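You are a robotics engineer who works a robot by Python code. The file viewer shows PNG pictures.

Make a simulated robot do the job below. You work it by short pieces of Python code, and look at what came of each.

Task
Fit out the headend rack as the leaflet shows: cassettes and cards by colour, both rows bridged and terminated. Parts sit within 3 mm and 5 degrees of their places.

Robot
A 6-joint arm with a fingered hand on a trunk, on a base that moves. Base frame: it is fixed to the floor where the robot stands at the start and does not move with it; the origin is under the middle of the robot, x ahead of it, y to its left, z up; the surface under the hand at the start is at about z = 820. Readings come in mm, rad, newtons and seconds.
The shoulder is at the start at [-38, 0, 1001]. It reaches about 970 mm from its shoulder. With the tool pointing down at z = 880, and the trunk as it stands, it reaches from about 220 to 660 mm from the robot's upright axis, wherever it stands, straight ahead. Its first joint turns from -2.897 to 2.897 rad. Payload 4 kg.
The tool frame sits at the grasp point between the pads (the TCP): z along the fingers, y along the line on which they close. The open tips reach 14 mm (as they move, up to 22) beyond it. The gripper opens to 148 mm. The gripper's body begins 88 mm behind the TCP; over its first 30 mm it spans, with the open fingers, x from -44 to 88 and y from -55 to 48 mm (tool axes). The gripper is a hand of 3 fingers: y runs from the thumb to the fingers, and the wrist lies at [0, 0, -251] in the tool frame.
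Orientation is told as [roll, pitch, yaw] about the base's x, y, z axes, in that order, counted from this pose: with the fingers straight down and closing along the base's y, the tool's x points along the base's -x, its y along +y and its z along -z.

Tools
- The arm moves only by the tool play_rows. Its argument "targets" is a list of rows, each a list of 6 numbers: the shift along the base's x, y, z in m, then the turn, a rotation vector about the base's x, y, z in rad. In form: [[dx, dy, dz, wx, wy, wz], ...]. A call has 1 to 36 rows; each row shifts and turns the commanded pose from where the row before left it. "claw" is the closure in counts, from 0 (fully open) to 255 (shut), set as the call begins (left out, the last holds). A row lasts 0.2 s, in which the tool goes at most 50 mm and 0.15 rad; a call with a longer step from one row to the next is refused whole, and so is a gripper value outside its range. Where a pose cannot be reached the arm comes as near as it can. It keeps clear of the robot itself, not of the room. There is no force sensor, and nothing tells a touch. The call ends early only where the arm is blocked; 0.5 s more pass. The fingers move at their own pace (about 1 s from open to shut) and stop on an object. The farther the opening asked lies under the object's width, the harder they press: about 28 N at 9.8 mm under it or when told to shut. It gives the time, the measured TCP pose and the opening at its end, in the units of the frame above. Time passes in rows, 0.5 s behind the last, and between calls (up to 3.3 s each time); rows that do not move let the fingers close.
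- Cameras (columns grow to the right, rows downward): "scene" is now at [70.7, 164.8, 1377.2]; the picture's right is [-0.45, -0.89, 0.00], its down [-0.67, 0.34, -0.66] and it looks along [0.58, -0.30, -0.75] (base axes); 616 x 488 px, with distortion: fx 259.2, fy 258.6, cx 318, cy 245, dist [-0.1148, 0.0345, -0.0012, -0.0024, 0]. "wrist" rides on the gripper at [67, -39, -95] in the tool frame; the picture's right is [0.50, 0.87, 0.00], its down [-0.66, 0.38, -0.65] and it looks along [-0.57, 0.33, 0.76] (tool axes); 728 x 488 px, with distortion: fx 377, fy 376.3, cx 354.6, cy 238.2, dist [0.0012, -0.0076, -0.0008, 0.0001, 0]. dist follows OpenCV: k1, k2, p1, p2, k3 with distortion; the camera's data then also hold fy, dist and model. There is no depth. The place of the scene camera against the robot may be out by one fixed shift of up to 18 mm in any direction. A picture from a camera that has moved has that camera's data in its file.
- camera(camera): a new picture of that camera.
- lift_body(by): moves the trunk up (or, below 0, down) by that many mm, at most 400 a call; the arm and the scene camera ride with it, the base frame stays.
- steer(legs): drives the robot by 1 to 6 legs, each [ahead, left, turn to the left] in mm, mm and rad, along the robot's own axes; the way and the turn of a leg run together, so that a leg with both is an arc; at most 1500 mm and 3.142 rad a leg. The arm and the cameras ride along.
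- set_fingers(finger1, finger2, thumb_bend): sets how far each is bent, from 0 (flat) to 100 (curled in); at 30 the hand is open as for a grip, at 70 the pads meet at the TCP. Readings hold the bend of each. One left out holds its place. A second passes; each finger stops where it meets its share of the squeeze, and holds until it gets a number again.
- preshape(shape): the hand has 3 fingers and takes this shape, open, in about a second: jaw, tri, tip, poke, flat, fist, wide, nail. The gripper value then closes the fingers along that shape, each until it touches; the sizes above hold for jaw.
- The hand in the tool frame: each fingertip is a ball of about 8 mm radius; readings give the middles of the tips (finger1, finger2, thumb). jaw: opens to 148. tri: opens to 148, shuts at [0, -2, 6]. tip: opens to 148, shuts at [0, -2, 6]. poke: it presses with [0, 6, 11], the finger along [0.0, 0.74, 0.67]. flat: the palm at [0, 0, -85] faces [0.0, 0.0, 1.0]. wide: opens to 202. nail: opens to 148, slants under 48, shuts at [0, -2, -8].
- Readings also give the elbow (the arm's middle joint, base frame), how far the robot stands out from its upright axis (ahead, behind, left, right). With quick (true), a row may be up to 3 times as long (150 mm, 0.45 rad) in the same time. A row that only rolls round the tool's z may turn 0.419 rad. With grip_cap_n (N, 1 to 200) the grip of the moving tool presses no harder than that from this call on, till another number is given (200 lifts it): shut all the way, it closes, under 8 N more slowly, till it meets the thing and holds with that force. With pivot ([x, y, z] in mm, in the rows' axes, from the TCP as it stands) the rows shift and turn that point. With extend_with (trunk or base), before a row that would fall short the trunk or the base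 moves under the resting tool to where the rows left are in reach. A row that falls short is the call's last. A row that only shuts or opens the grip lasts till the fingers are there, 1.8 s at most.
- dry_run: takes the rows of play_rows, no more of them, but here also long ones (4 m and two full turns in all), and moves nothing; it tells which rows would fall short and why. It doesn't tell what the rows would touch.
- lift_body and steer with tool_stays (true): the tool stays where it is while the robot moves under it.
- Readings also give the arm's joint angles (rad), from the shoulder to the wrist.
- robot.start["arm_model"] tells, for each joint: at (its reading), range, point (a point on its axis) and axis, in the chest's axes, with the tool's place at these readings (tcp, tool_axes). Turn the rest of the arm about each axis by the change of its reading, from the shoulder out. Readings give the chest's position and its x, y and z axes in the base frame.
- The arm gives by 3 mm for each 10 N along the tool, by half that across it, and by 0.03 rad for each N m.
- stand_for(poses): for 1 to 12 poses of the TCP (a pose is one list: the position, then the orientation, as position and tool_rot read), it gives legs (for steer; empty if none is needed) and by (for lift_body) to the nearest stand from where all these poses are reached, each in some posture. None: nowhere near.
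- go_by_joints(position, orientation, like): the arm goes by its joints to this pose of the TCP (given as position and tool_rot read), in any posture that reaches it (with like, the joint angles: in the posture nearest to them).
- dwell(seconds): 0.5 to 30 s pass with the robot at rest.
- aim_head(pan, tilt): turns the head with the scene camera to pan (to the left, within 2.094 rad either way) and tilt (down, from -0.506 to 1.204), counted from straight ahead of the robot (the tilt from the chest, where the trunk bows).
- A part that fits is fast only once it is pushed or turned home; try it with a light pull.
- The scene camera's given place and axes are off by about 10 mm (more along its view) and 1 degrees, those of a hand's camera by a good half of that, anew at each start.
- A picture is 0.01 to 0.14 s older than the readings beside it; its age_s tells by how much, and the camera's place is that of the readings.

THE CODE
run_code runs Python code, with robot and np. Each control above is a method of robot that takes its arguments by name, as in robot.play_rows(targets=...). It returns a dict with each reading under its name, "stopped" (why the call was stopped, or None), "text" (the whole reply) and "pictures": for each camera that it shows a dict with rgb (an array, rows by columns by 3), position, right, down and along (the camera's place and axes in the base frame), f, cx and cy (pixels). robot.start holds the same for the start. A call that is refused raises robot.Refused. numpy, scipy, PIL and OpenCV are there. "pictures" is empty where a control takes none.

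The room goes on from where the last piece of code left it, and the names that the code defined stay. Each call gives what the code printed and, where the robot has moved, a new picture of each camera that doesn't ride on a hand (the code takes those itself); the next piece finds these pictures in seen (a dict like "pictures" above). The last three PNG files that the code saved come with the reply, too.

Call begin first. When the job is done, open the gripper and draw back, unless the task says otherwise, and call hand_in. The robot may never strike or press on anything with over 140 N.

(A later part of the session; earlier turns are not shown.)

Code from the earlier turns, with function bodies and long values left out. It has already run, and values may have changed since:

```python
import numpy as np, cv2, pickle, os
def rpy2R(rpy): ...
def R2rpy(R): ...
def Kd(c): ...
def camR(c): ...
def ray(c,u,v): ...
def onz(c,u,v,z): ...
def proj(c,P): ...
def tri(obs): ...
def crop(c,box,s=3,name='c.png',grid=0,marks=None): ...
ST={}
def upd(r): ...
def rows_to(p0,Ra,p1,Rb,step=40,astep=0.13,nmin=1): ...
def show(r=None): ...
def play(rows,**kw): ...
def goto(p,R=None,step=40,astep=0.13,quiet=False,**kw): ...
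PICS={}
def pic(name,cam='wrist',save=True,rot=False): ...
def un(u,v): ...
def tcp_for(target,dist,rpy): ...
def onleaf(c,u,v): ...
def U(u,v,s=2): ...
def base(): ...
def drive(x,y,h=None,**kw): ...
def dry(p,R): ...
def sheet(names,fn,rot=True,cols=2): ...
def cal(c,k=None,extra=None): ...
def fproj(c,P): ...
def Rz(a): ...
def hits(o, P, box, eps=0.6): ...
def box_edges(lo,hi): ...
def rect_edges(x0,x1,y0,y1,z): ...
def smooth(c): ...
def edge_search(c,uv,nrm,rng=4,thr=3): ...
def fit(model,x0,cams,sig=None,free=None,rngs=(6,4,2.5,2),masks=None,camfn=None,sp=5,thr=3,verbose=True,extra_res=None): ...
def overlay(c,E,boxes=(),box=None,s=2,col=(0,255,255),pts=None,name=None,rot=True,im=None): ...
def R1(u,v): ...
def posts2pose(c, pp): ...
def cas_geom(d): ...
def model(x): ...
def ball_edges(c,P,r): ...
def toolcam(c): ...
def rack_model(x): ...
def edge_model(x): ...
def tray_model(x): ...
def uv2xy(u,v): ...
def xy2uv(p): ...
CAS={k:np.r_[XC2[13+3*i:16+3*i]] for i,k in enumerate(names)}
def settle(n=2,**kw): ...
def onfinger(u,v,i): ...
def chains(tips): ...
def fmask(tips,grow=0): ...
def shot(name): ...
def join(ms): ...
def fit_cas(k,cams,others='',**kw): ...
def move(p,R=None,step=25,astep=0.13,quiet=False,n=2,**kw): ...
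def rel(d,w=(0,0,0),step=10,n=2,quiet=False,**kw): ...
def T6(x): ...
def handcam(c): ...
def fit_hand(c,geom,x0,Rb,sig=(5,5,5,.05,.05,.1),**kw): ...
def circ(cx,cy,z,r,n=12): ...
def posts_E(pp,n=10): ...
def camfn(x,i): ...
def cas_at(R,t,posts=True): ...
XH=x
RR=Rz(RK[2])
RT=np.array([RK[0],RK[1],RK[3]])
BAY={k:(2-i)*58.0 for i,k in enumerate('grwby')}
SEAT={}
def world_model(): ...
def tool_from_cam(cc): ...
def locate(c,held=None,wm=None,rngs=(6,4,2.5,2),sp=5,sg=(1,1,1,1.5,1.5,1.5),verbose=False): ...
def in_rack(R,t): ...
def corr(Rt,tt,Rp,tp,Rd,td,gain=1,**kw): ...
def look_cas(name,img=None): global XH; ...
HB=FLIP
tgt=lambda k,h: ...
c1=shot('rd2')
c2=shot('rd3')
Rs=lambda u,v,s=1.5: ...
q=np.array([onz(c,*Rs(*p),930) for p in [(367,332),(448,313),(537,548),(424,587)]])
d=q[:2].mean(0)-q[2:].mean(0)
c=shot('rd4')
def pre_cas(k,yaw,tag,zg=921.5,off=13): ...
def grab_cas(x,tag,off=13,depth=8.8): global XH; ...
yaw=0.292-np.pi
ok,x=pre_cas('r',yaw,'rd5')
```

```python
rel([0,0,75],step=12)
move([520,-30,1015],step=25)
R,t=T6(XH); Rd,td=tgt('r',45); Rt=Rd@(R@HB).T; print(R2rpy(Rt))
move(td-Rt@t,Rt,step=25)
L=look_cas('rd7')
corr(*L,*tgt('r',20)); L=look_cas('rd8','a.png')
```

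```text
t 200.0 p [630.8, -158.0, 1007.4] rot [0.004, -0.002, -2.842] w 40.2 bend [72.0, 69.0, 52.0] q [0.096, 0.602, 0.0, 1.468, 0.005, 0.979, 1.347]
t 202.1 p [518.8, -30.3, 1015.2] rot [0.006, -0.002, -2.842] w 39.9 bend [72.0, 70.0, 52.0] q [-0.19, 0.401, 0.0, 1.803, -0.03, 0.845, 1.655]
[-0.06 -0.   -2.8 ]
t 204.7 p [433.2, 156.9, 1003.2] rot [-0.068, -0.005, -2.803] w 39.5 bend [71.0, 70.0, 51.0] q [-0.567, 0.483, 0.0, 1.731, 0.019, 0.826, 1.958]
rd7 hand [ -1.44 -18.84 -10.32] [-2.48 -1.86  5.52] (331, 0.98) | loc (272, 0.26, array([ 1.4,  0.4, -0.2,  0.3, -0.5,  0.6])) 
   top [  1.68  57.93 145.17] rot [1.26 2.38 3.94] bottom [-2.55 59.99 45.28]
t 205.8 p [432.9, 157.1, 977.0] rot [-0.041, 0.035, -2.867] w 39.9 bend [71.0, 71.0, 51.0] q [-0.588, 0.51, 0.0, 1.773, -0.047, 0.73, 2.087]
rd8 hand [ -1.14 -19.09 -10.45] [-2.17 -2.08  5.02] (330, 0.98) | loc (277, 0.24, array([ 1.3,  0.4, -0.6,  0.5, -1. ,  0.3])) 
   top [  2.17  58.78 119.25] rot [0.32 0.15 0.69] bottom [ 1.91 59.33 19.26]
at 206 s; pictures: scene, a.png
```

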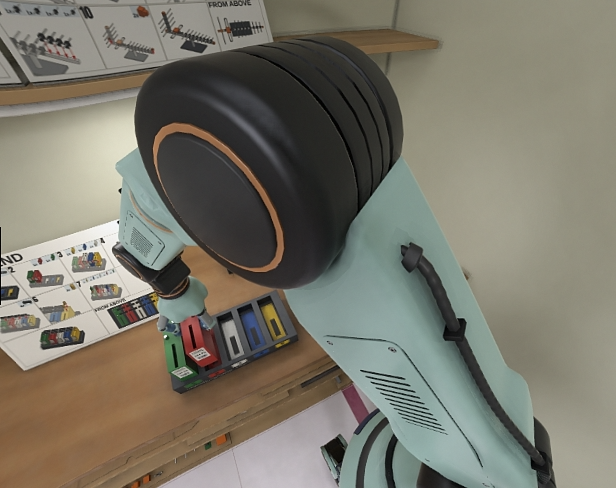

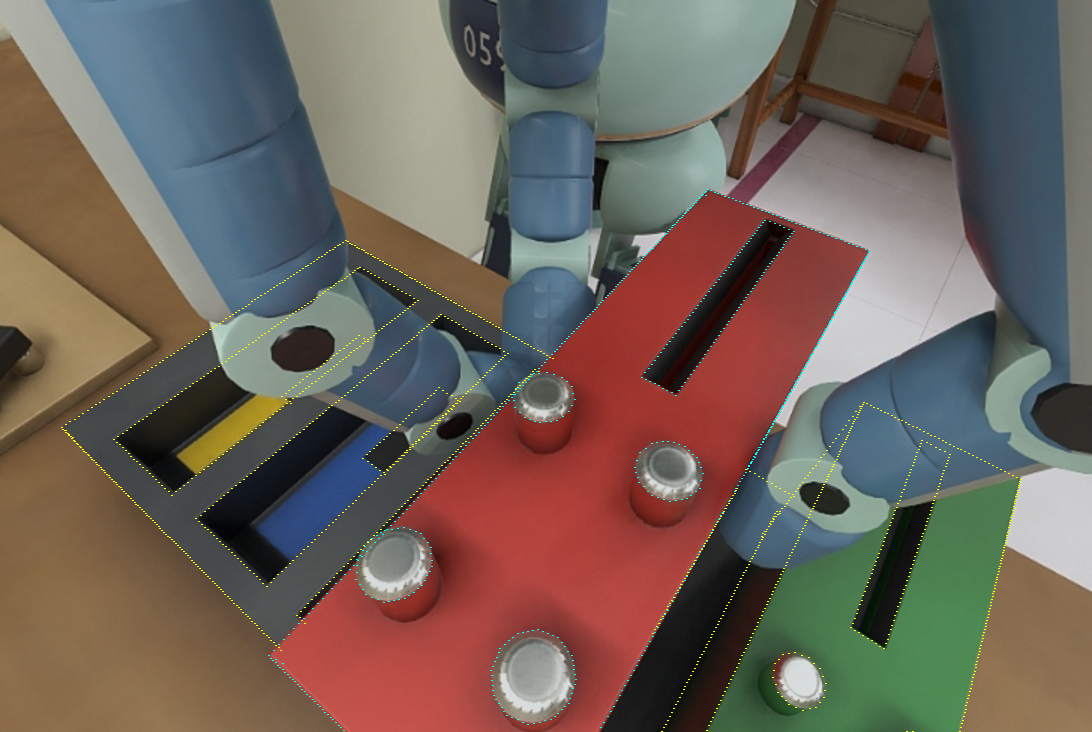

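```python
corr(*L,*tgt('r',8),step=6); L=look_cas('rd9')
corr(*L,*tgt('r',3),step=4); L=look_cas('rd10')
corr(*L,*tgt('r',-5),step=3); L=look_cas('rd11')
if in_rack(*L[2:])[0][2]<97:
    corr(*L,*tgt('r',-11),step=3); L=look_cas('rd12')
    corr(*L,*tgt('r',-14),step=3); L=look_cas('rd13','a.png')
```

```text
t 206.7 p [430.9, 154.3, 965.8] rot [-0.039, 0.036, -2.884] w 39.9 bend [71.0, 71.0, 51.0] q [-0.588, 0.522, 0.0, 1.792, -0.056, 0.702, 2.114]
rd9 hand [ -0.98 -19.22 -10.6 ] [-1.99 -2.01  4.75] (334, 0.98) | loc (294, 0.21, array([ 1.5,  0.6,  0.3,  0.3, -1.1,  0.7])) 
   top [ -0.32  57.35 108.3 ] rot [ 0.29  0.08 -0.03] bottom [-0.46 57.86  8.31]
t 207.6 p [431.8, 156.2, 960.2] rot [-0.03, 0.043, -2.883] w 40.2 bend [71.0, 71.0, 51.0] q [-0.593, 0.532, 0.0, 1.791, -0.072, 0.689, 2.129]
rd10 hand [ -0.87 -19.28 -10.28] [-1.77 -2.27  4.17] (332, 0.97) | loc (283, 0.24, array([ 1.5,  0.9,  0.9, -0.1, -0.7,  0.1])) 
   top [  0.81  58.92 103.09] rot [ 0.18 -0.18  0.53] bottom [ 1.12 59.23  3.09]
t 208.7 p [431.2, 155.8, 953.2] rot [-0.024, 0.038, -2.891] w 40.2 bend [71.0, 71.0, 51.0] q [-0.595, 0.55, 0.0, 1.789, -0.082, 0.682, 2.15]
rd11 hand [ -0.69 -19.31 -10.46] [-1.65 -2.16  4.01] (329, 0.97) | loc (279, 0.18, array([ 0.6, -0.2, -1.3,  0.6, -1. ,  0.5])) 
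   top [ 0.17 58.49 94.41] rot [-0.37  0.03  0.26] bottom [ 0.12 57.85 -5.59]
t 209.6 p [430.6, 156.9, 947.5] rot [-0.033, 0.034, -2.894] w 40.2 bend [71.0, 71.0, 51.0] q [-0.59, 0.56, 0.0, 1.792, -0.068, 0.667, 2.135]
rd12 hand [ -0.71 -19.33 -10.43] [-1.82 -1.97  4.13] (328, 0.97) | loc (275, 0.2, array([ 2.1,  0.6,  1.1, -0.4,  0.1,  1. ])) 
   top [ 0.21 58.34 88.62] rot [0.01 0.07 0.08] bottom [  0.09  58.35 -11.38]
t 210.3 p [429.7, 155.5, 944.4] rot [-0.033, 0.034, -2.894] w 40.2 bend [71.0, 71.0, 51.0] q [-0.59, 0.562, 0.0, 1.798, -0.068, 0.66, 2.135]
rd13 hand [ -0.76 -19.32 -10.41] [-1.66 -1.74  4.04] (329, 0.98) | loc (274, 0.2, array([ 1.4, -0.2,  1.1, -0.3, -0.2,  0.9])) 
   top [-0.63 58.06 86.13] rot [ 0.22 -0.17  0.18] bottom [ -0.34  58.45 -13.87]
at 210 s; pictures: scene, a.png
```

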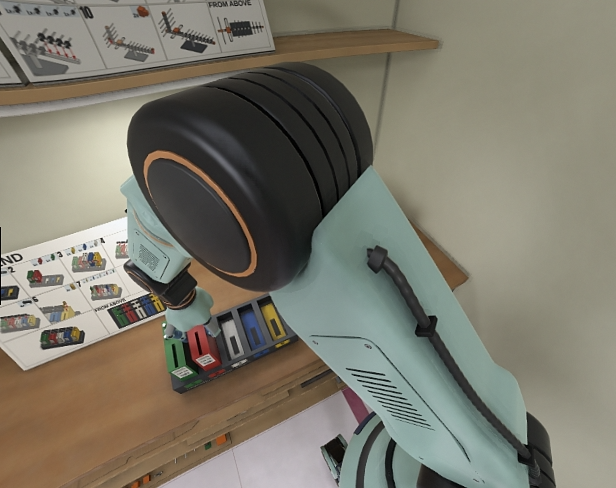

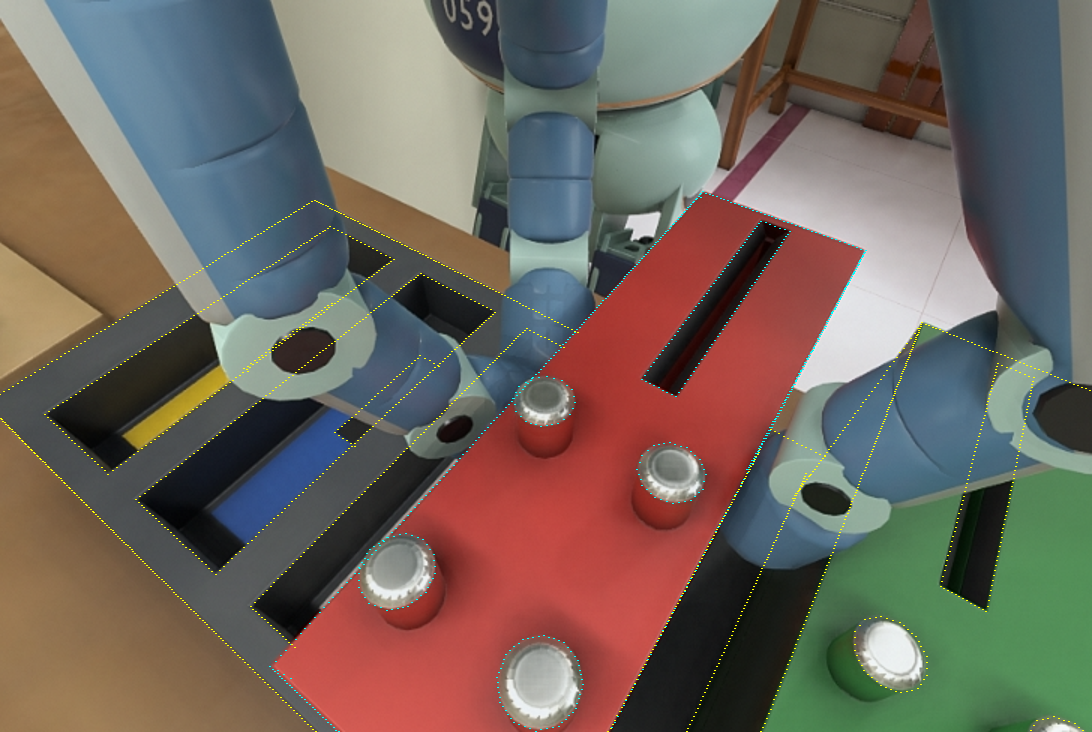

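```python
h=in_rack(*L[2:])[0][2]
for i in range(4):
    rel([0,0,-3],step=1.5,quiet=True); L=look_cas('rd%d'%(14+i),'a.png'); h2=in_rack(*L[2:])[0][2]; print(ST['r']['fingertips'])
    if h-h2<1.8: break
    h=h2
```

```text
rd14 hand [ -0.64 -19.32 -10.38] [-1.57 -2.01  3.81] (327, 0.98) | loc (273, 0.21, array([ 1.4,  0.2,  0.5, -0.8,  0. ,  1.7])) 
   top [-0.6  57.66 83.1 ] rot [0.31 0.1  0.44] bottom [ -0.78  58.19 -16.9 ]
[[2.5, 6.9, 5.7], [-7.6, 7.0, 0.8], [0.2, -42.6, 6.0]]
rd15 hand [ -0.63 -19.31 -10.37] [-1.56 -2.    3.79] (326, 0.98) | loc (271, 0.2, array([ 1.4, -0. ,  0.8, -0.5, -0.2,  1.6])) 
   top [-0.44 57.68 81.11] rot [0.29 0.09 0.45] bottom [ -0.6   58.19 -18.89]
[[2.5, 6.9, 5.7], [-7.6, 7.0, 0.8], [0.2, -42.6, 6.0]]
rd16 hand [ -0.73 -19.31 -10.35] [-1.62 -1.66  3.88] (327, 0.98) | loc (274, 0.2, array([-0. ,  0. ,  0.5, -0.3,  0.2,  0.7])) 
   top [-1.12 57.91 77.59] rot [ 0.21 -0.25  0.31] bottom [ -0.68  58.28 -22.4 ]
[[2.5, 6.9, 5.7], [-7.6, 7.0, 0.8], [0.2, -42.6, 6.0]]
rd17 hand [ -0.66 -19.29 -10.34] [-1.57 -1.8   3.81] (327, 0.98) | loc (274, 0.21, array([ 0.5,  0.6,  0.3, -0.3,  0.7,  0. ])) 
   top [-0.84 57.82 74.05] rot [ 0.25 -0.11  0.39] bottom [ -0.65  58.25 -25.95]
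[[2.5, 6.9, 5.7], [-7.6, 7.0, 0.8], [0.2, -42.6, 6.0]]
at 214 s; pictures: scene, a.png
```

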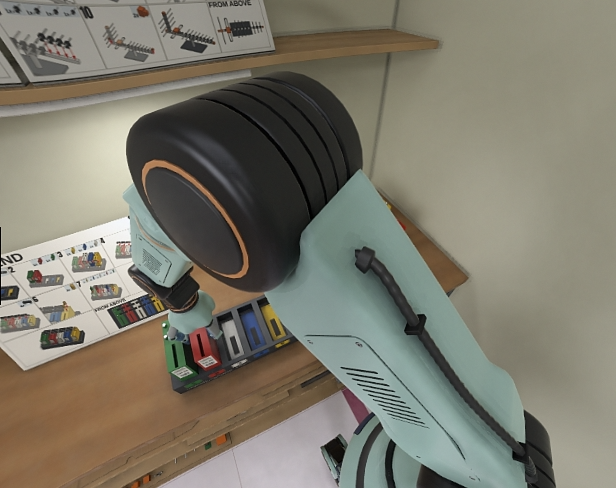

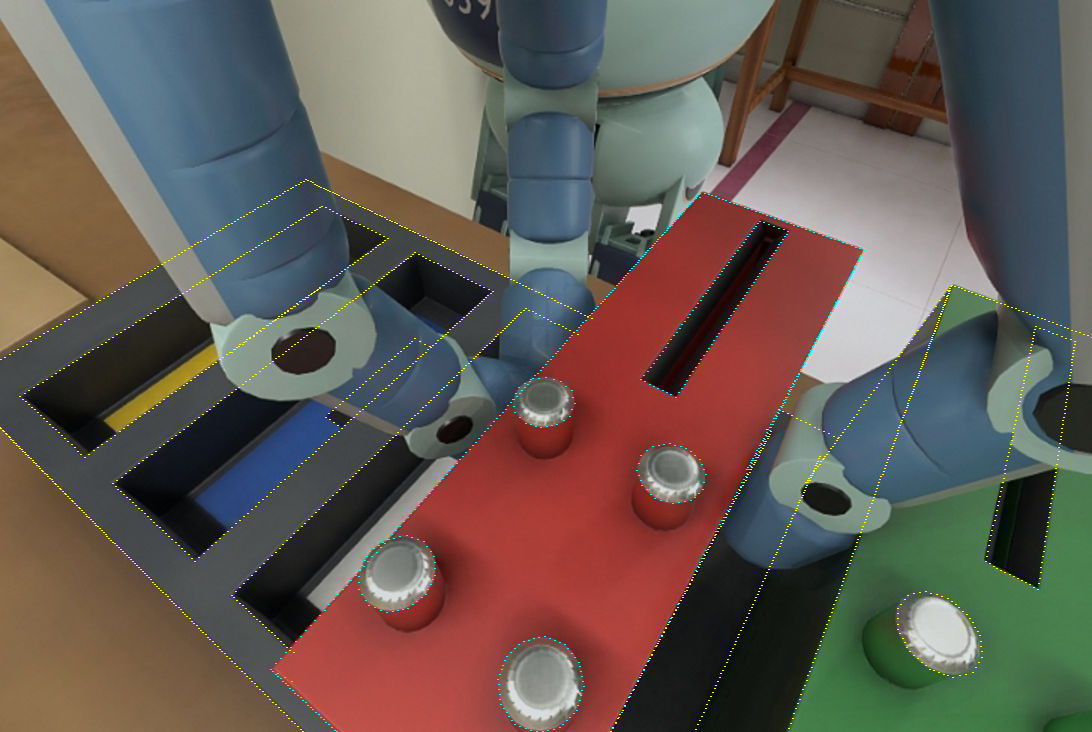

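```python
def home_cas(tag,push=5):
    rel([0,0,-push],step=1.5,quiet=True); L=look_cas(tag+'p')
    rel([0,0,push+3.5],step=2,quiet=True); L=look_cas(tag+'q'); h=in_rack(*L[2:])[0][2]
    rel([0,0,-3.5],step=2,quiet=True); return h
h=home_cas('rd18'); print(h)
if h<75:
    r=upd(robot.set_fingers(finger1=48,finger2=48)); print(r['fingertips'],r['bend'])
    c=shot('rd19'); crop(c,(0,0,728,488),1.5,None).rotate(180).save('a.png')
```

```text
rd18p hand [ -0.32 -19.81 -10.6 ] [-1.83 -2.23  3.61] (324, 0.94) | loc (270, 0.2, array([-0.5,  1.3,  0.2, -0.3,  0.7, -0.6])) 
   top [-0.11 57.94 73.98] rot [0.09 0.13 0.42] bottom [ -0.34  58.1  -26.02]
rd18q hand [ -0.4  -19.68 -10.01] [-1.64 -2.11  3.5 ] (321, 0.95) | loc (274, 0.22, array([ 0.8, -0.4,  1.5, -0.4,  0.9,  0.2])) 
   top [-0.11 57.93 74.02] rot [0.14 0.13 0.43] bottom [ -0.33  58.17 -25.98]
74.01712564526485
[[34.6, 25.4, 7.9], [-42.7, 24.4, 5.8], [-0.6, -44.8, 6.4]] [51.0, 48.0, 50.0]
at 219 s; pictures: scene, a.png
```

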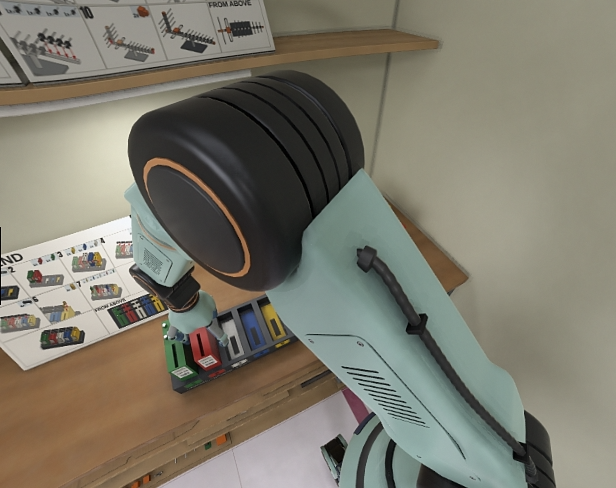

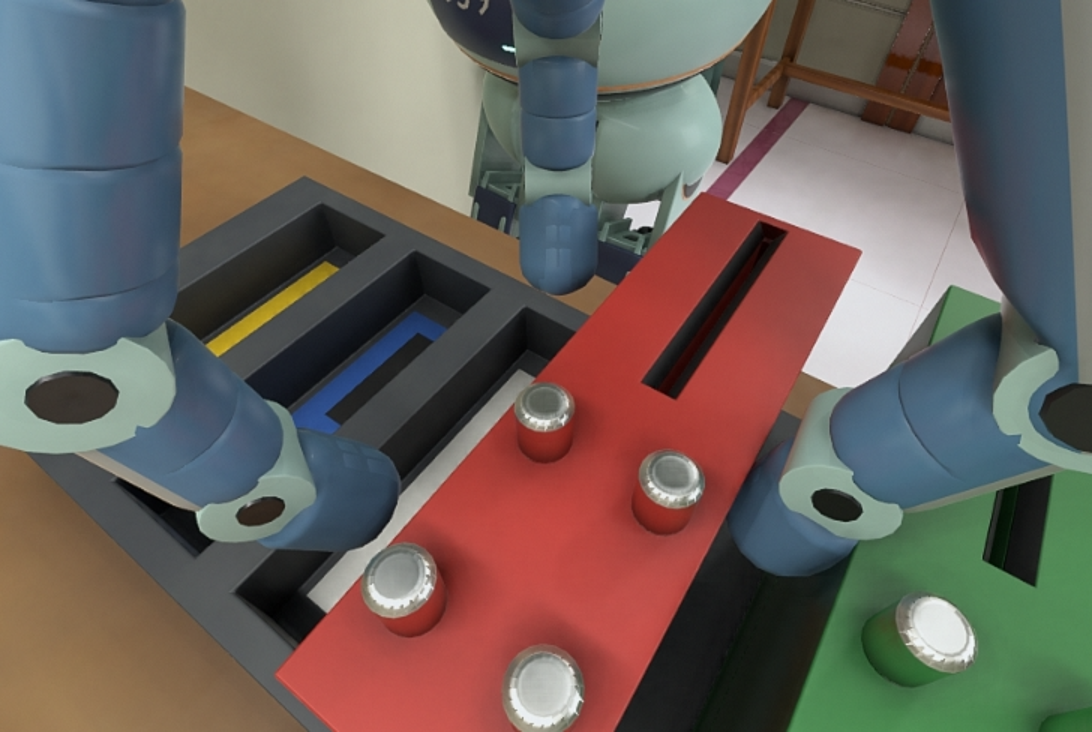

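```python
rel([0,0,30],step=6); SEAT['r']=(RR,RT+RR@[0,BAY['r'],74])
rel([0,0,45],step=25,claw=0)
c=shot('rd20'); cc,Rt,tt=locate(c); print(locate.info)
move([520,-100,1020],[0,0,-2.0],step=40)
move([640,-270,1010],[0,0,-2.0],step=40); c1=shot('w0')
move([690,-300,1010],[0,0,-1.368],step=40); c2=shot('w1')
crop(c1,(0,0,728,488),2,'a.png',grid=50); crop(c2,(0,0,728,488),2,'b.png',grid=50)
```

```text
t 220.4 p [429.8, 155.2, 962.7] rot [-0.038, 0.038, -2.895] w 65.0 bend [48.0, 48.0, 51.0] q [-0.59, 0.527, 0.0, 1.799, -0.059, 0.688, 2.129]
t 221.6 p [428.9, 153.5, 1007.6] rot [-0.038, 0.038, -2.895] w 147.4 bend [30.0, 30.0, 30.0] q [-0.595, 0.452, 0.0, 1.772, -0.054, 0.791, 2.126]
(854, 0.26, array([ 0.1,  1. ,  0.1, -0. ,  0.3,  1.6]))
t 223.6 p [520.0, -97.3, 1019.4] rot [0.008, 0.003, -1.998] w 147.4 bend [30.0, 30.0, 29.0] q [-0.052, 0.353, 0.0, 1.873, -0.01, 0.817, 0.66]
t 225.4 p [639.9, -271.6, 1007.5] rot [-0.004, -0.004, -2.005] w 147.4 bend [30.0, 30.0, 29.0] q [0.297, 0.634, 0.0, 1.41, 0.028, 1.011, 0.298]
t 226.9 p [691.7, -300.6, 1013.7] rot [-0.003, 0.001, -1.365] w 147.4 bend [30.0, 30.0, 29.0] q [0.33, 0.787, 0.0, 1.103, 0.033, 1.164, -0.374]
at 227 s; pictures: scene, a.png, b.png
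```

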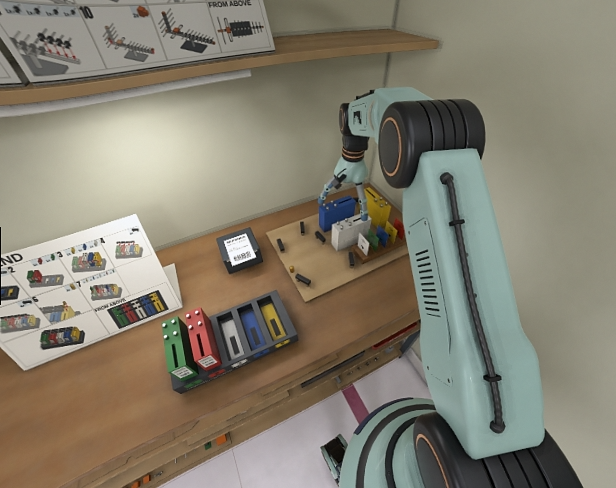

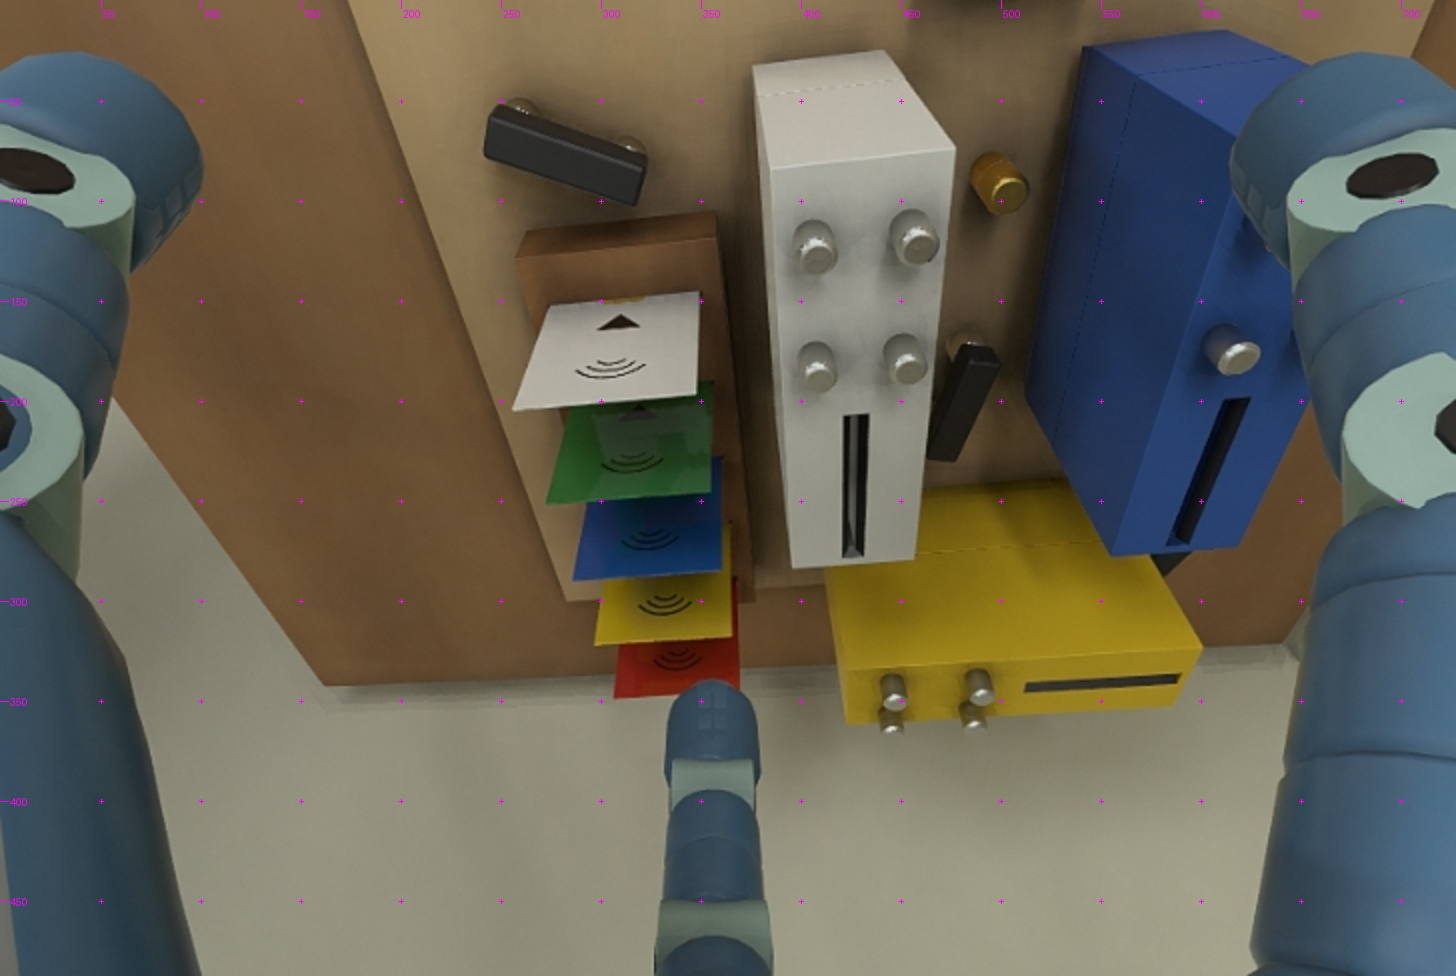

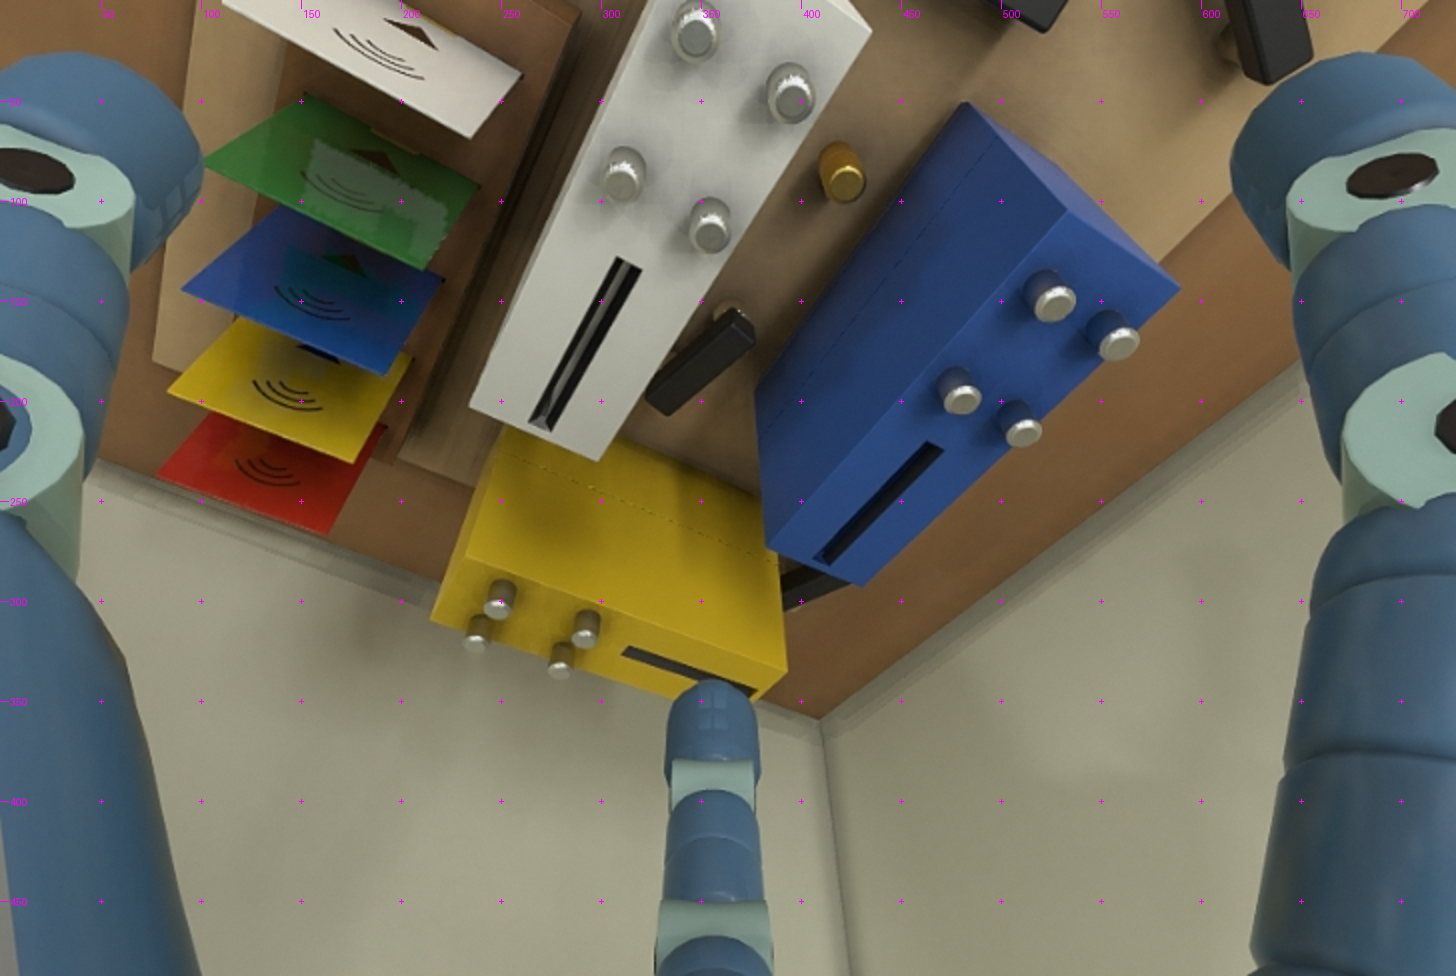

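```python
a,b=cal(PICS['w0']),cal(PICS['w1'])
H=lambda u,v,s=2:((u+.5)/s-.5,(v+.5)/s-.5)
for nme,p,q in [('white far',(697,393),(471,138)),('green far',(711,493),(425,270)),('green near',(547,503),(203,164)),('blue far',(722,570),(387,376)),('blue near',(573,580),(181,290)),('yel far',(731,637),(353,463)),('yel near',(594,645),(167,392)),('red near',(613,697),(158,473)),('stand top',(717,238),(581,15)),('white card foot',(702,292),(523,76)),('T2 top',(1005,193),(845,181)),('B6 a',(927,458),(645,398)),('B6 b',(955,461),(667,416))]:
    P,e=tri([(a,*H(*p)),(b,*H(*q))]); print(nme,P,e,Rz(1.774).T@(P-[681.9,-316.2,0]))
```

```text
white far [ 638.76 -327.36  913.71] [array([-1.2,  0.2]), array([1.5, 0.7])] [ -2.22  44.51 913.71]
green far [ 646.53 -362.42  918.33] [array([-0.7,  0.1]), array([0.8, 0.3])] [-38.13  43.97 918.33]
green near [ 593.04 -375.98  914.19] [array([-0.6,  0.2]), array([1. , 0.3])] [-40.62  99.1  914.19]
blue far [ 654.36 -402.11  915.32] [array([-0.5,  0.1]), array([0.7, 0.2])] [-78.58  44.31 915.32]
blue near [ 600.35 -414.33  914.29] [array([-1. ,  0.4]), array([1.8, 0.3])] [-79.65  99.67 914.29]
yel far [ 661.51 -438.47  917.25] [array([-0.7,  0.2]), array([1. , 0.2])] [-115.64   44.65  917.25]
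yel near [ 608.25 -450.27  916.3 ] [array([-0.7,  0.3]), array([1.1, 0.2])] [-116.45   99.19  916.3 ]
red near [ 616.32 -483.76  918.06] [array([-0.6,  0.2]), array([1. , 0.1])] [-150.88   98.05  918.06]
stand top [ 642.81 -299.9   866.29] [array([-0.1,  0. ]), array([0.1, 0.1])] [ 23.85  35.   866.29]
white card foot [ 639.74 -328.89  847.71] [array([-1. ,  0.2]), array([1.2, 0.6])] [ -3.92  43.86 847.71]
T2 top [ 738.1  -284.97  843.67] [array([-0.7,  0. ]), array([0.6, 0.4])] [ 19.24 -61.34 843.67]
B6 a [ 742.55 -397.43  847.7 ] [array([-1.1,  0. ]), array([1. , 0.5])] [-91.8  -43.01 847.7 ]
B6 b [ 756.32 -400.03  845.03] [array([-1.2, -0. ]), array([1. , 0.5])] [-97.12 -55.97 845.03]
at 227 s; pictures: none, as the robot has not moved
```

```python
r=upd(robot.set_fingers(finger1=63,finger2=63,thumb_bend=48)); settle(3); print(ST['r']['fingertips'],ST['r']['bend'])
CAS['w']=np.array([681.9,-316.2,1.774]); yaw=1.774-np.pi
P=np.r_[CAS['w'][:2],958]+Rz(yaw)@[-5,19,0]
move(P,[0,0,yaw]); settle(4)
c=shot('w2'); x,m,hc=fit_hand(c,cas_at,[-5,-19,27.7,0,0,0],HB,rngs=(10,6,3,2),sp=3); print(x[:3],np.degrees(x[3:]),c['tips'])
overlay(hc,*m(x),s=1.5,name='a.png')
```

```text
[[19.4, 10.6, 6.0], [-18.0, 10.9, 6.5], [-0.8, -48.9, 5.2]] [63.0, 63.0, 48.0]
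t 230.1 p [698.4, -306.9, 956.1] rot [0.001, 0.0, -1.366] w 47.7 bend [63.0, 63.0, 48.0] q [0.337, 0.88, 0.0, 1.093, 0.035, 1.082, -0.382]
n 295 median |res| 0.08 px, inliers(<1px) 0.98
[ -6.3  -18.89  26.64] [ 0.74 -0.18  0.11] [[19.4, 10.6, 6.0], [-18.0, 10.9, 6.5], [-0.8, -48.9, 5.2]]
at 231 s; pictures: scene, a.png
```

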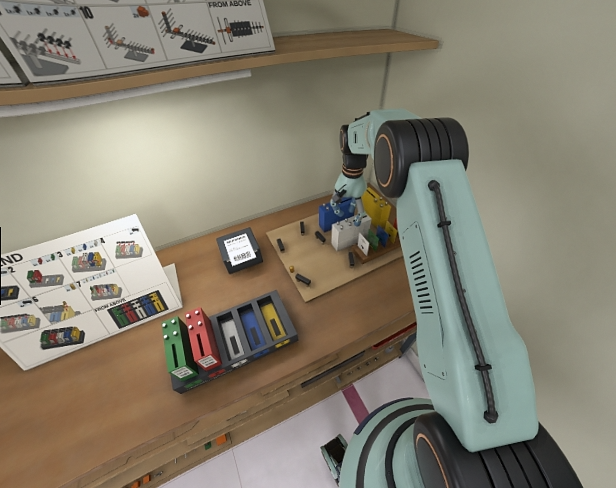

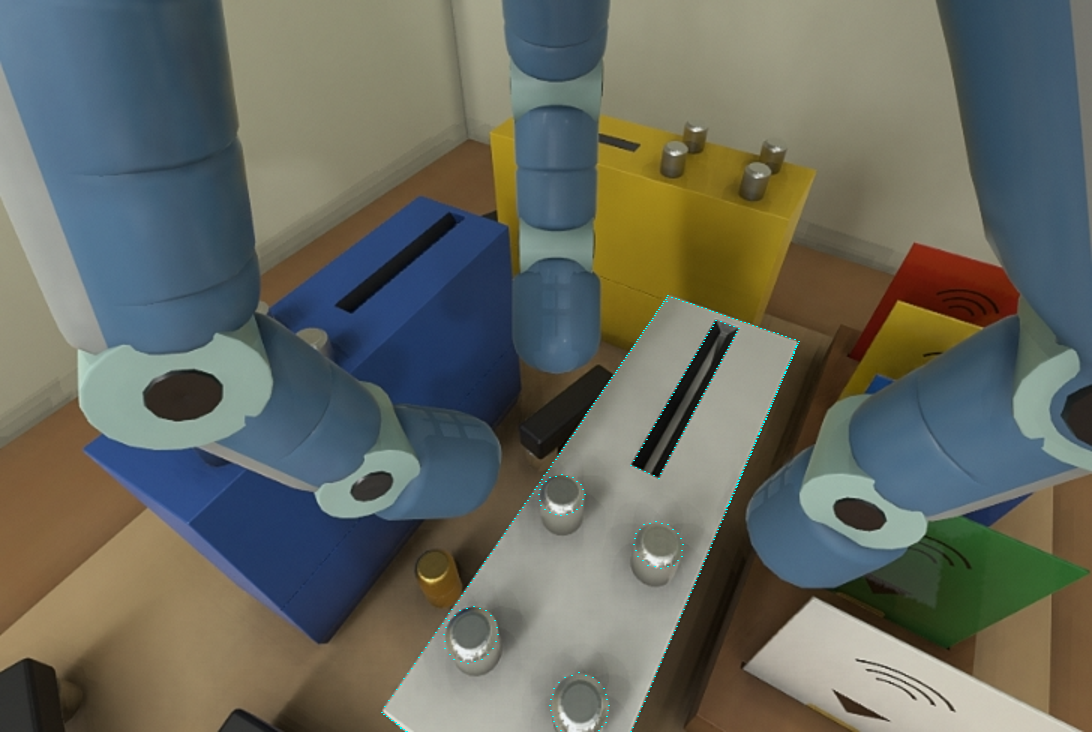

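```python
def hand_fit(tag,x0,geom=None,Rb=None,rngs=(10,6,3,2),img=None,s=1.5,**kw):
    c=shot(tag); x,m,hc=fit_hand(c,geom or cas_at,x0,HB if Rb is None else Rb,rngs=rngs,sp=3,verbose=False,**kw)
    print(tag,x[:3],np.degrees(x[3:]),len(fit.d),round((np.abs(fit.d)<1).mean(),2),c['tips'],ST['r']['bend'])
    if img: overlay(hc,*m(x),s=s,name=img)
    return x
rel(ST['R']@(x[:3]-[-5,-19.3,-8]),step=8)
x=hand_fit('w3',[-5,-19.3,-8,0,0,0])
for tb in (53,57,61):
    upd(robot.set_fingers(thumb_bend=tb)); x=hand_fit('w4_%d'%tb,x,img='a.png')
```

```text
t 232.5 p [699.0, -309.3, 923.5] rot [-0.002, -0.001, -1.369] w 47.7 bend [63.0, 63.0, 48.0] q [0.34, 0.923, 0.0, 1.108, 0.037, 1.025, -0.387]
w3 [ -3.83 -17.61  -6.24] [ 0.25 -0.19  0.11] 381 0.96 [[19.4, 10.6, 6.0], [-18.0, 10.9, 6.5], [-0.8, -48.9, 5.2]] [63.0, 63.0, 48.0]
w4_53 [ -4.54 -15.9   -6.58] [ 1.68  0.03 -1.27] 249 0.7 [[17.8, 11.6, 7.1], [-18.4, 11.5, 7.0], [-0.1, -39.9, 6.1]] [63.0, 62.0, 53.0]
w4_57 [ -3.94 -18.22  -6.66] [-0.33  0.17 -0.61] 133 0.87 [[18.5, 15.1, 6.6], [-18.7, 15.3, 5.2], [0.6, -35.4, 7.1]] [61.0, 62.0, 57.0]
w4_61 [ -3.9  -18.68  -5.49] [-0.22  0.24 -0.66] 133 0.87 [[18.3, 13.8, 6.5], [-17.8, 13.7, 6.2], [-0.6, -34.9, 8.1]] [62.0, 62.0, 58.0]
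at 235 s; pictures: scene, a.png
```

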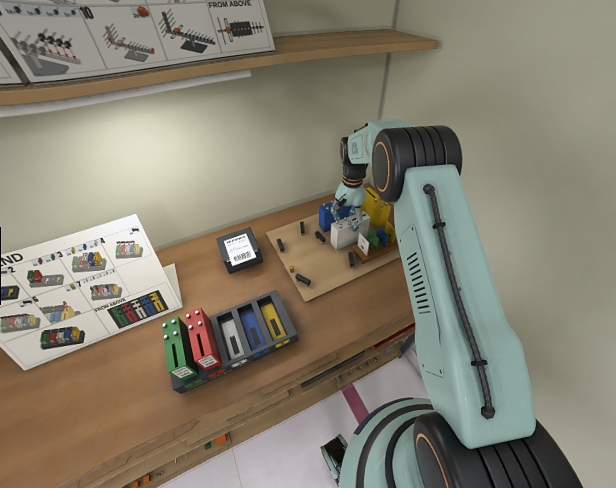

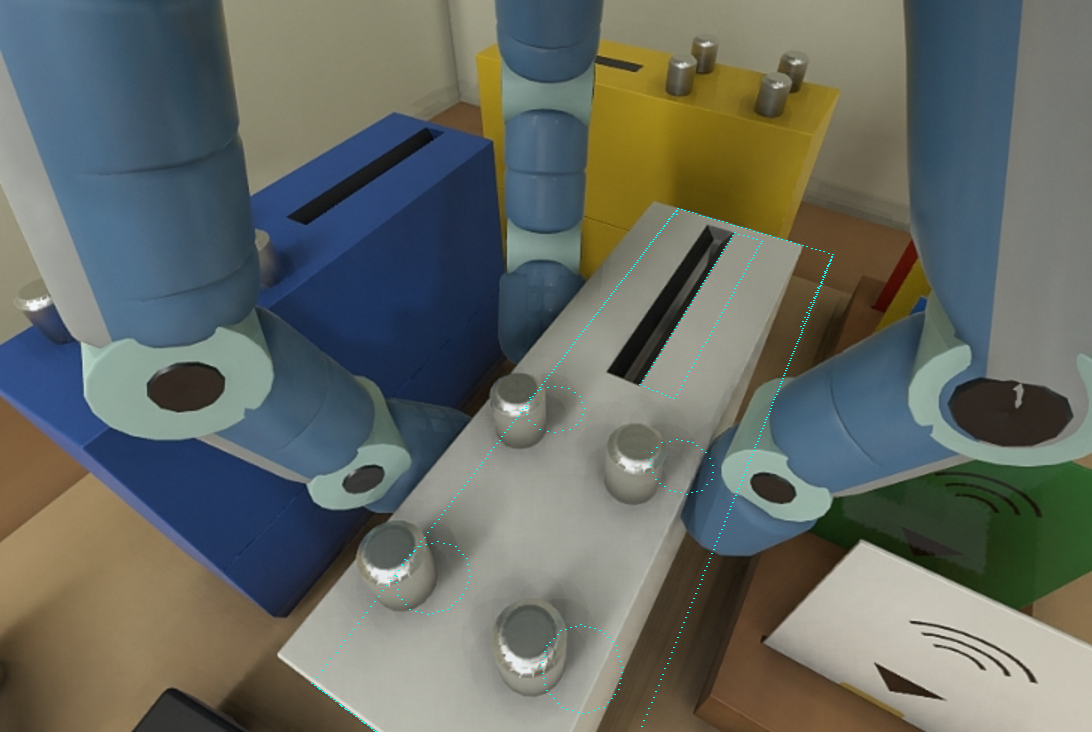

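```python
def multi_fit(c,x0,geom=None,Rb=None,starts=None,rngs=(10,7,4,2.5,2),sig=(5,5,5,.05,.05,.1)):
    best=None
    for d in starts or [(0,0,0,0,0,0),(0,3,0,0,0,0),(0,-3,0,0,0,0),(0,0,0,0,0,.07),(0,0,0,0,0,-.07),(0,6,0,.04,0,0)]:
        x,m,hc=fit_hand(c,geom or cas_at,np.array(x0)+d,HB if Rb is None else Rb,rngs=rngs,sp=3,verbose=False,sig=sig); sc=(np.abs(fit.d)<0.8).sum()
        if best is None or sc>best[0]: best=(sc,x,len(fit.d))
    print('multi',best[0],best[2],best[1][:3],np.degrees(best[1][3:]),c['tips']); return best[1],m,hc
x,m,hc=multi_fit(PICS['w4_61'],[-4,-13,-6.5,0.04,0,0])
rel([0,0,12],step=3); c=shot('w5'); XH,m,hc=multi_fit(c,x); overlay(hc,*m(XH),s=1.5,name='a.png')
```

```text
multi 298 328 [ -3.78 -11.51  -5.16] [-0.1  -0.05 -0.56] [[18.3, 13.8, 6.5], [-17.8, 13.7, 6.2], [-0.6, -34.9, 8.1]]
t 236.7 p [700.6, -309.9, 935.1] rot [-0.002, 0.0, -1.368] w 37.8 bend [62.0, 62.0, 58.0] q [0.339, 0.909, 0.0, 1.101, 0.037, 1.044, -0.386]
multi 286 325 [ -3.87 -11.51  -4.82] [-0.23  0.49 -0.5 ] [[18.3, 13.8, 6.5], [-17.8, 13.7, 6.2], [-0.6, -34.9, 8.1]]
at 237 s; pictures: scene, a.png
```

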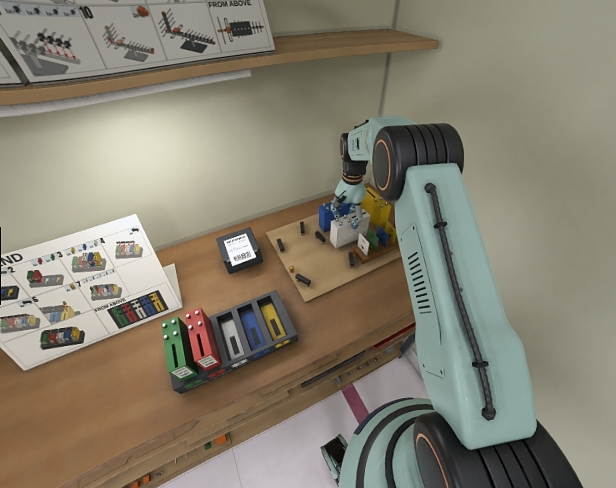

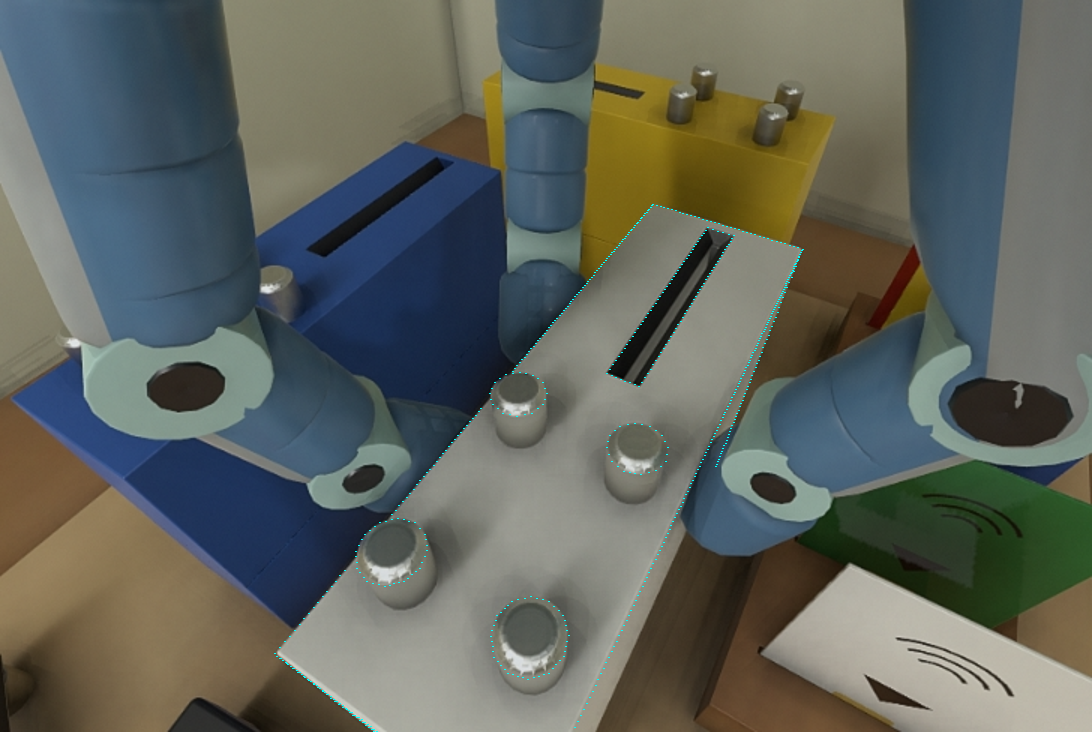

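```python
rel([0,0,88],step=12)
move([640,-190,1023],step=20)
def to_bay(k,tag):
    R,t=T6(XH); Rd,td=tgt(k,50); Rt=Rd@(R@HB).T
    move(td-Rt@t,Rt,step=25,astep=0.1)
    L=look_cas(tag+'a'); corr(*L,*tgt(k,20),quiet=True); L=look_cas(tag+'b')
    corr(*L,*tgt(k,8),step=6,quiet=True); L=look_cas(tag+'c','a.png'); return L
move([540,-50,1023],[0,0,-2.2],step=25,astep=0.1)
L=to_bay('w','w6')
```

```text
t 238.8 p [699.9, -307.7, 1022.6] rot [-0.002, 0.0, -1.368] w 37.8 bend [62.0, 62.0, 58.0] q [0.34, 0.806, 0.0, 1.038, 0.033, 1.21, -0.38]
t 240.8 p [641.3, -190.0, 1022.7] rot [0.0, 0.0, -1.368] w 37.8 bend [62.0, 62.0, 58.0] q [0.154, 0.604, 0.0, 1.414, 0.016, 1.031, -0.19]
t 243.1 p [537.1, -50.8, 1023.7] rot [-0.003, 0.004, -2.2] w 37.7 bend [62.0, 62.0, 58.0] q [-0.134, 0.41, 0.0, 1.761, -0.01, 0.874, 0.942]
t 245.3 p [440.6, 106.5, 1012.8] rot [-0.002, -0.009, -2.973] w 37.7 bend [62.0, 62.0, 58.0] q [-0.515, 0.419, 0.0, 1.799, -0.054, 0.85, 2.124]
w6a hand [ -4.02 -11.52  -4.58] [-0.36  0.95 -0.42] (310, 0.92) | loc (307, 0.29, array([ 1.4,  0.3,  1.1, -0.4,  1.3,  0.3])) 
   top [ -0.17   1.6  148.92] rot [-0.36 -0.49  0.05] bottom [ 0.69  0.98 48.93]
w6b hand [ -4.04 -11.51  -4.51] [-0.41  1.   -0.43] (310, 0.92) | loc (307, 0.3, array([ 0.3,  1.6,  0.1, -0.1,  1.1,  1. ])) 
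   top [  0.73  -0.35 120.24] rot [-0.23 -0.04  0.12] bottom [ 0.8  -0.76 20.24]
w6c hand [ -4.04 -11.49  -4.44] [-0.42  1.07 -0.45] (302, 0.91) | loc (290, 0.32, array([ 1. ,  0.5,  0.2, -0.4,  1.4, -0.9])) 
   top [  0.17  -0.46 107.75] rot [-0.2  -0.25  0.14] bottom [ 0.61 -0.82  7.75]
at 248 s; pictures: scene, a.png
```

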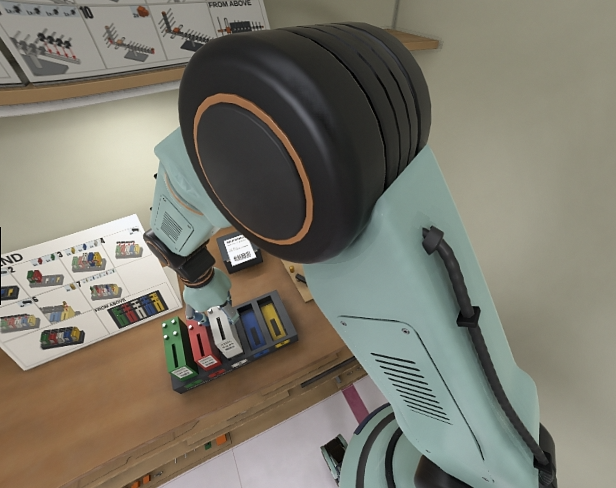

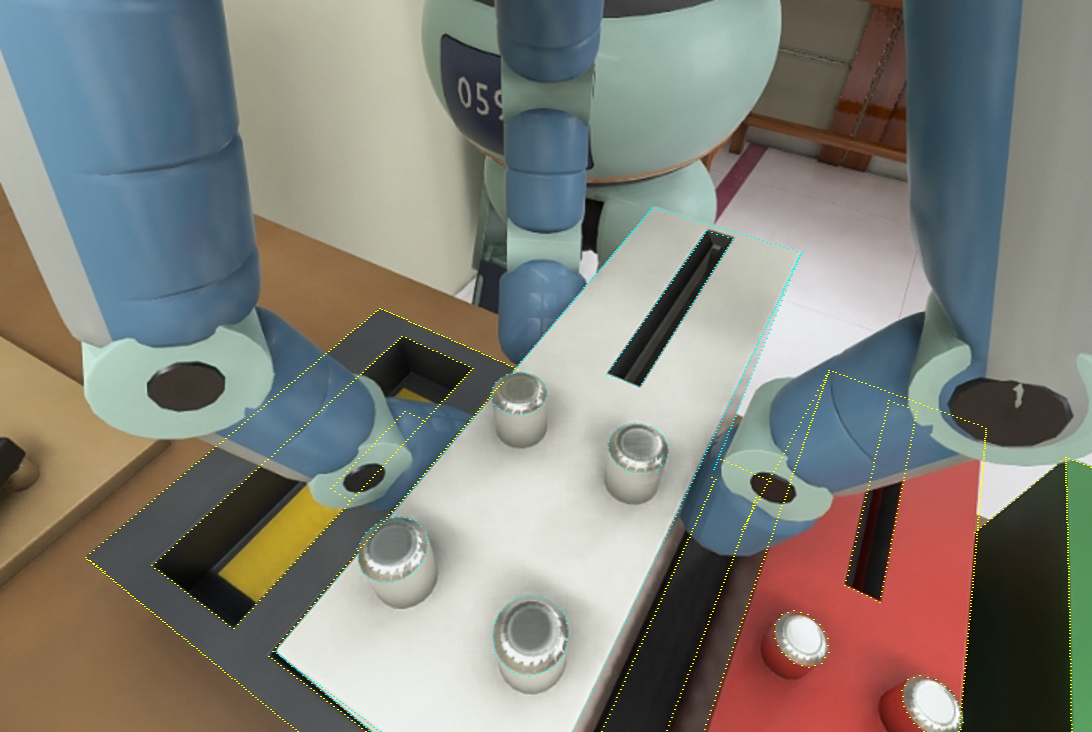

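```python
def insert_cas(k,L,tag):
    corr(*L,*tgt(k,3),step=4,quiet=True); L=look_cas(tag+'d')
    for i,hh in enumerate((-5,-12,-18)):
        corr(*L,*tgt(k,hh),step=3,quiet=True); L=look_cas(tag+'e%d'%i,'a.png')
        if in_rack(*L[2:])[0][2]-100>hh+2.2: print('not following'); return L,False
    h=in_rack(*L[2:])[0][2]
    for i in range(4):
        dz=min(3,h-73.7)
        if dz<0.6: break
        rel([0,0,-dz],step=1.5,quiet=True); L=look_cas(tag+'f%d'%i,'a.png'); h2=in_rack(*L[2:])[0][2]
        if h-h2<dz-1.4: print('slow',h,h2); return L,h2<74.7
        h=h2
    return L,h<74.7
L,ok=insert_cas('w',L,'w7'); print(ok)
if ok: print(home_cas('w8'))
```

```text
w7d hand [ -4.03 -11.49  -4.46] [-0.48  1.09 -0.44] (306, 0.9) | loc (297, 0.27, array([ 1. ,  0.1,  0.3, -0.2,  0.2, -0.2])) 
   top [  0.53  -0.42 102.95] rot [ 0.23  0.01 -0.29] bottom [ 0.52 -0.02  2.95]
w7e0 hand [ -4.03 -11.5   -4.5 ] [-0.51  1.07 -0.43] (303, 0.91) | loc (285, 0.28, array([ 1.6, -0.3,  0.8,  0. , -1. , -0.3])) 
   top [-0.4  -0.47 95.47] rot [0.23 0.11 0.18] bottom [-0.58 -0.06 -4.53]
w7e1 hand [ -4.03 -11.52  -4.54] [-0.54  1.08 -0.42] (305, 0.92) | loc (306, 0.3, array([ 1.5,  0.6, -0.5,  0.2, -0.2, -1.2])) 
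   top [ 0.06 -0.05 87.94] rot [-0.3   0.3   0.11] bottom [ -0.47  -0.59 -12.05]
w7e2 hand [ -4.03 -11.52  -4.54] [-0.56  1.06 -0.42] (306, 0.92) | loc (337, 0.32, array([ 0.7,  0.2, -0.3, -0.3, -0.9, -0.5])) 
   top [ 0.27 -0.23 81.81] rot [ 0.1   0.12 -0.4 ] bottom [  0.06  -0.06 -18.18]
w7f0 hand [ -3.97 -11.52  -4.56] [-0.76  0.84 -0.62] (319, 0.89) | loc (313, 0.31, array([ 1.1,  1.2, -0.2, -0.3, -1. , -0. ])) 
   top [ 0.92  0.51 78.65] rot [-0.21  0.31 -0.11] bottom [  0.38   0.14 -21.35]
w7f1 hand [ -4.02 -11.53  -4.53] [-0.7   0.99 -0.5 ] (318, 0.92) | loc (333, 0.31, array([ 0.4, -0.2, -0.4,  0.4, -1.2,  0.1])) 
   top [-0.14  0.22 75.02] rot [-0.11  0.18 -0.26] bottom [ -0.45   0.03 -24.98]
w7f2 hand [ -4.03 -11.53  -4.53] [-0.69  1.02 -0.5 ] (319, 0.91) | loc (330, 0.32, array([ 0.4, -0.3, -0.4,  0.4, -1.1,  0.2])) 
   top [-0.14  0.23 75.08] rot [-0.1   0.15 -0.26] bottom [ -0.4    0.06 -24.92]
w7f3 hand [ -4.06 -11.56  -4.67] [-0.76  1.06 -0.5 ] (316, 0.92) | loc (300, 0.29, array([ 0.9,  1.2, -0.3,  0.5, -0.8, -0.8])) 
   top [-0.15  0.31 74.09] rot [-0.17  0.09 -0.26] bottom [ -0.3    0.02 -25.91]
True
w8p hand [ -4.   -11.6   -5.27] [-0.94  0.97 -0.5 ] (318, 0.89) | loc (303, 0.28, array([ 1.2,  0.7,  0.7, -0.5, -1.3,  1.4])) 
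   top [ 0.31 -0.16 74.5 ] rot [-0.09  0.14 -0.26] bottom [  0.06  -0.32 -25.5 ]
w8q hand [ -3.81 -11.5   -4.37] [-0.65  1.08 -0.57] (320, 0.9) | loc (329, 0.3, array([-0.2,  0.7, -0.8, -1.1, -2. ,  1.3])) 
   top [ 0.24 -0.11 74.42] rot [-0.11  0.1  -0.26] bottom [  0.07  -0.3  -25.58]
74.41830668838656
at 258 s; pictures: scene, a.png
```

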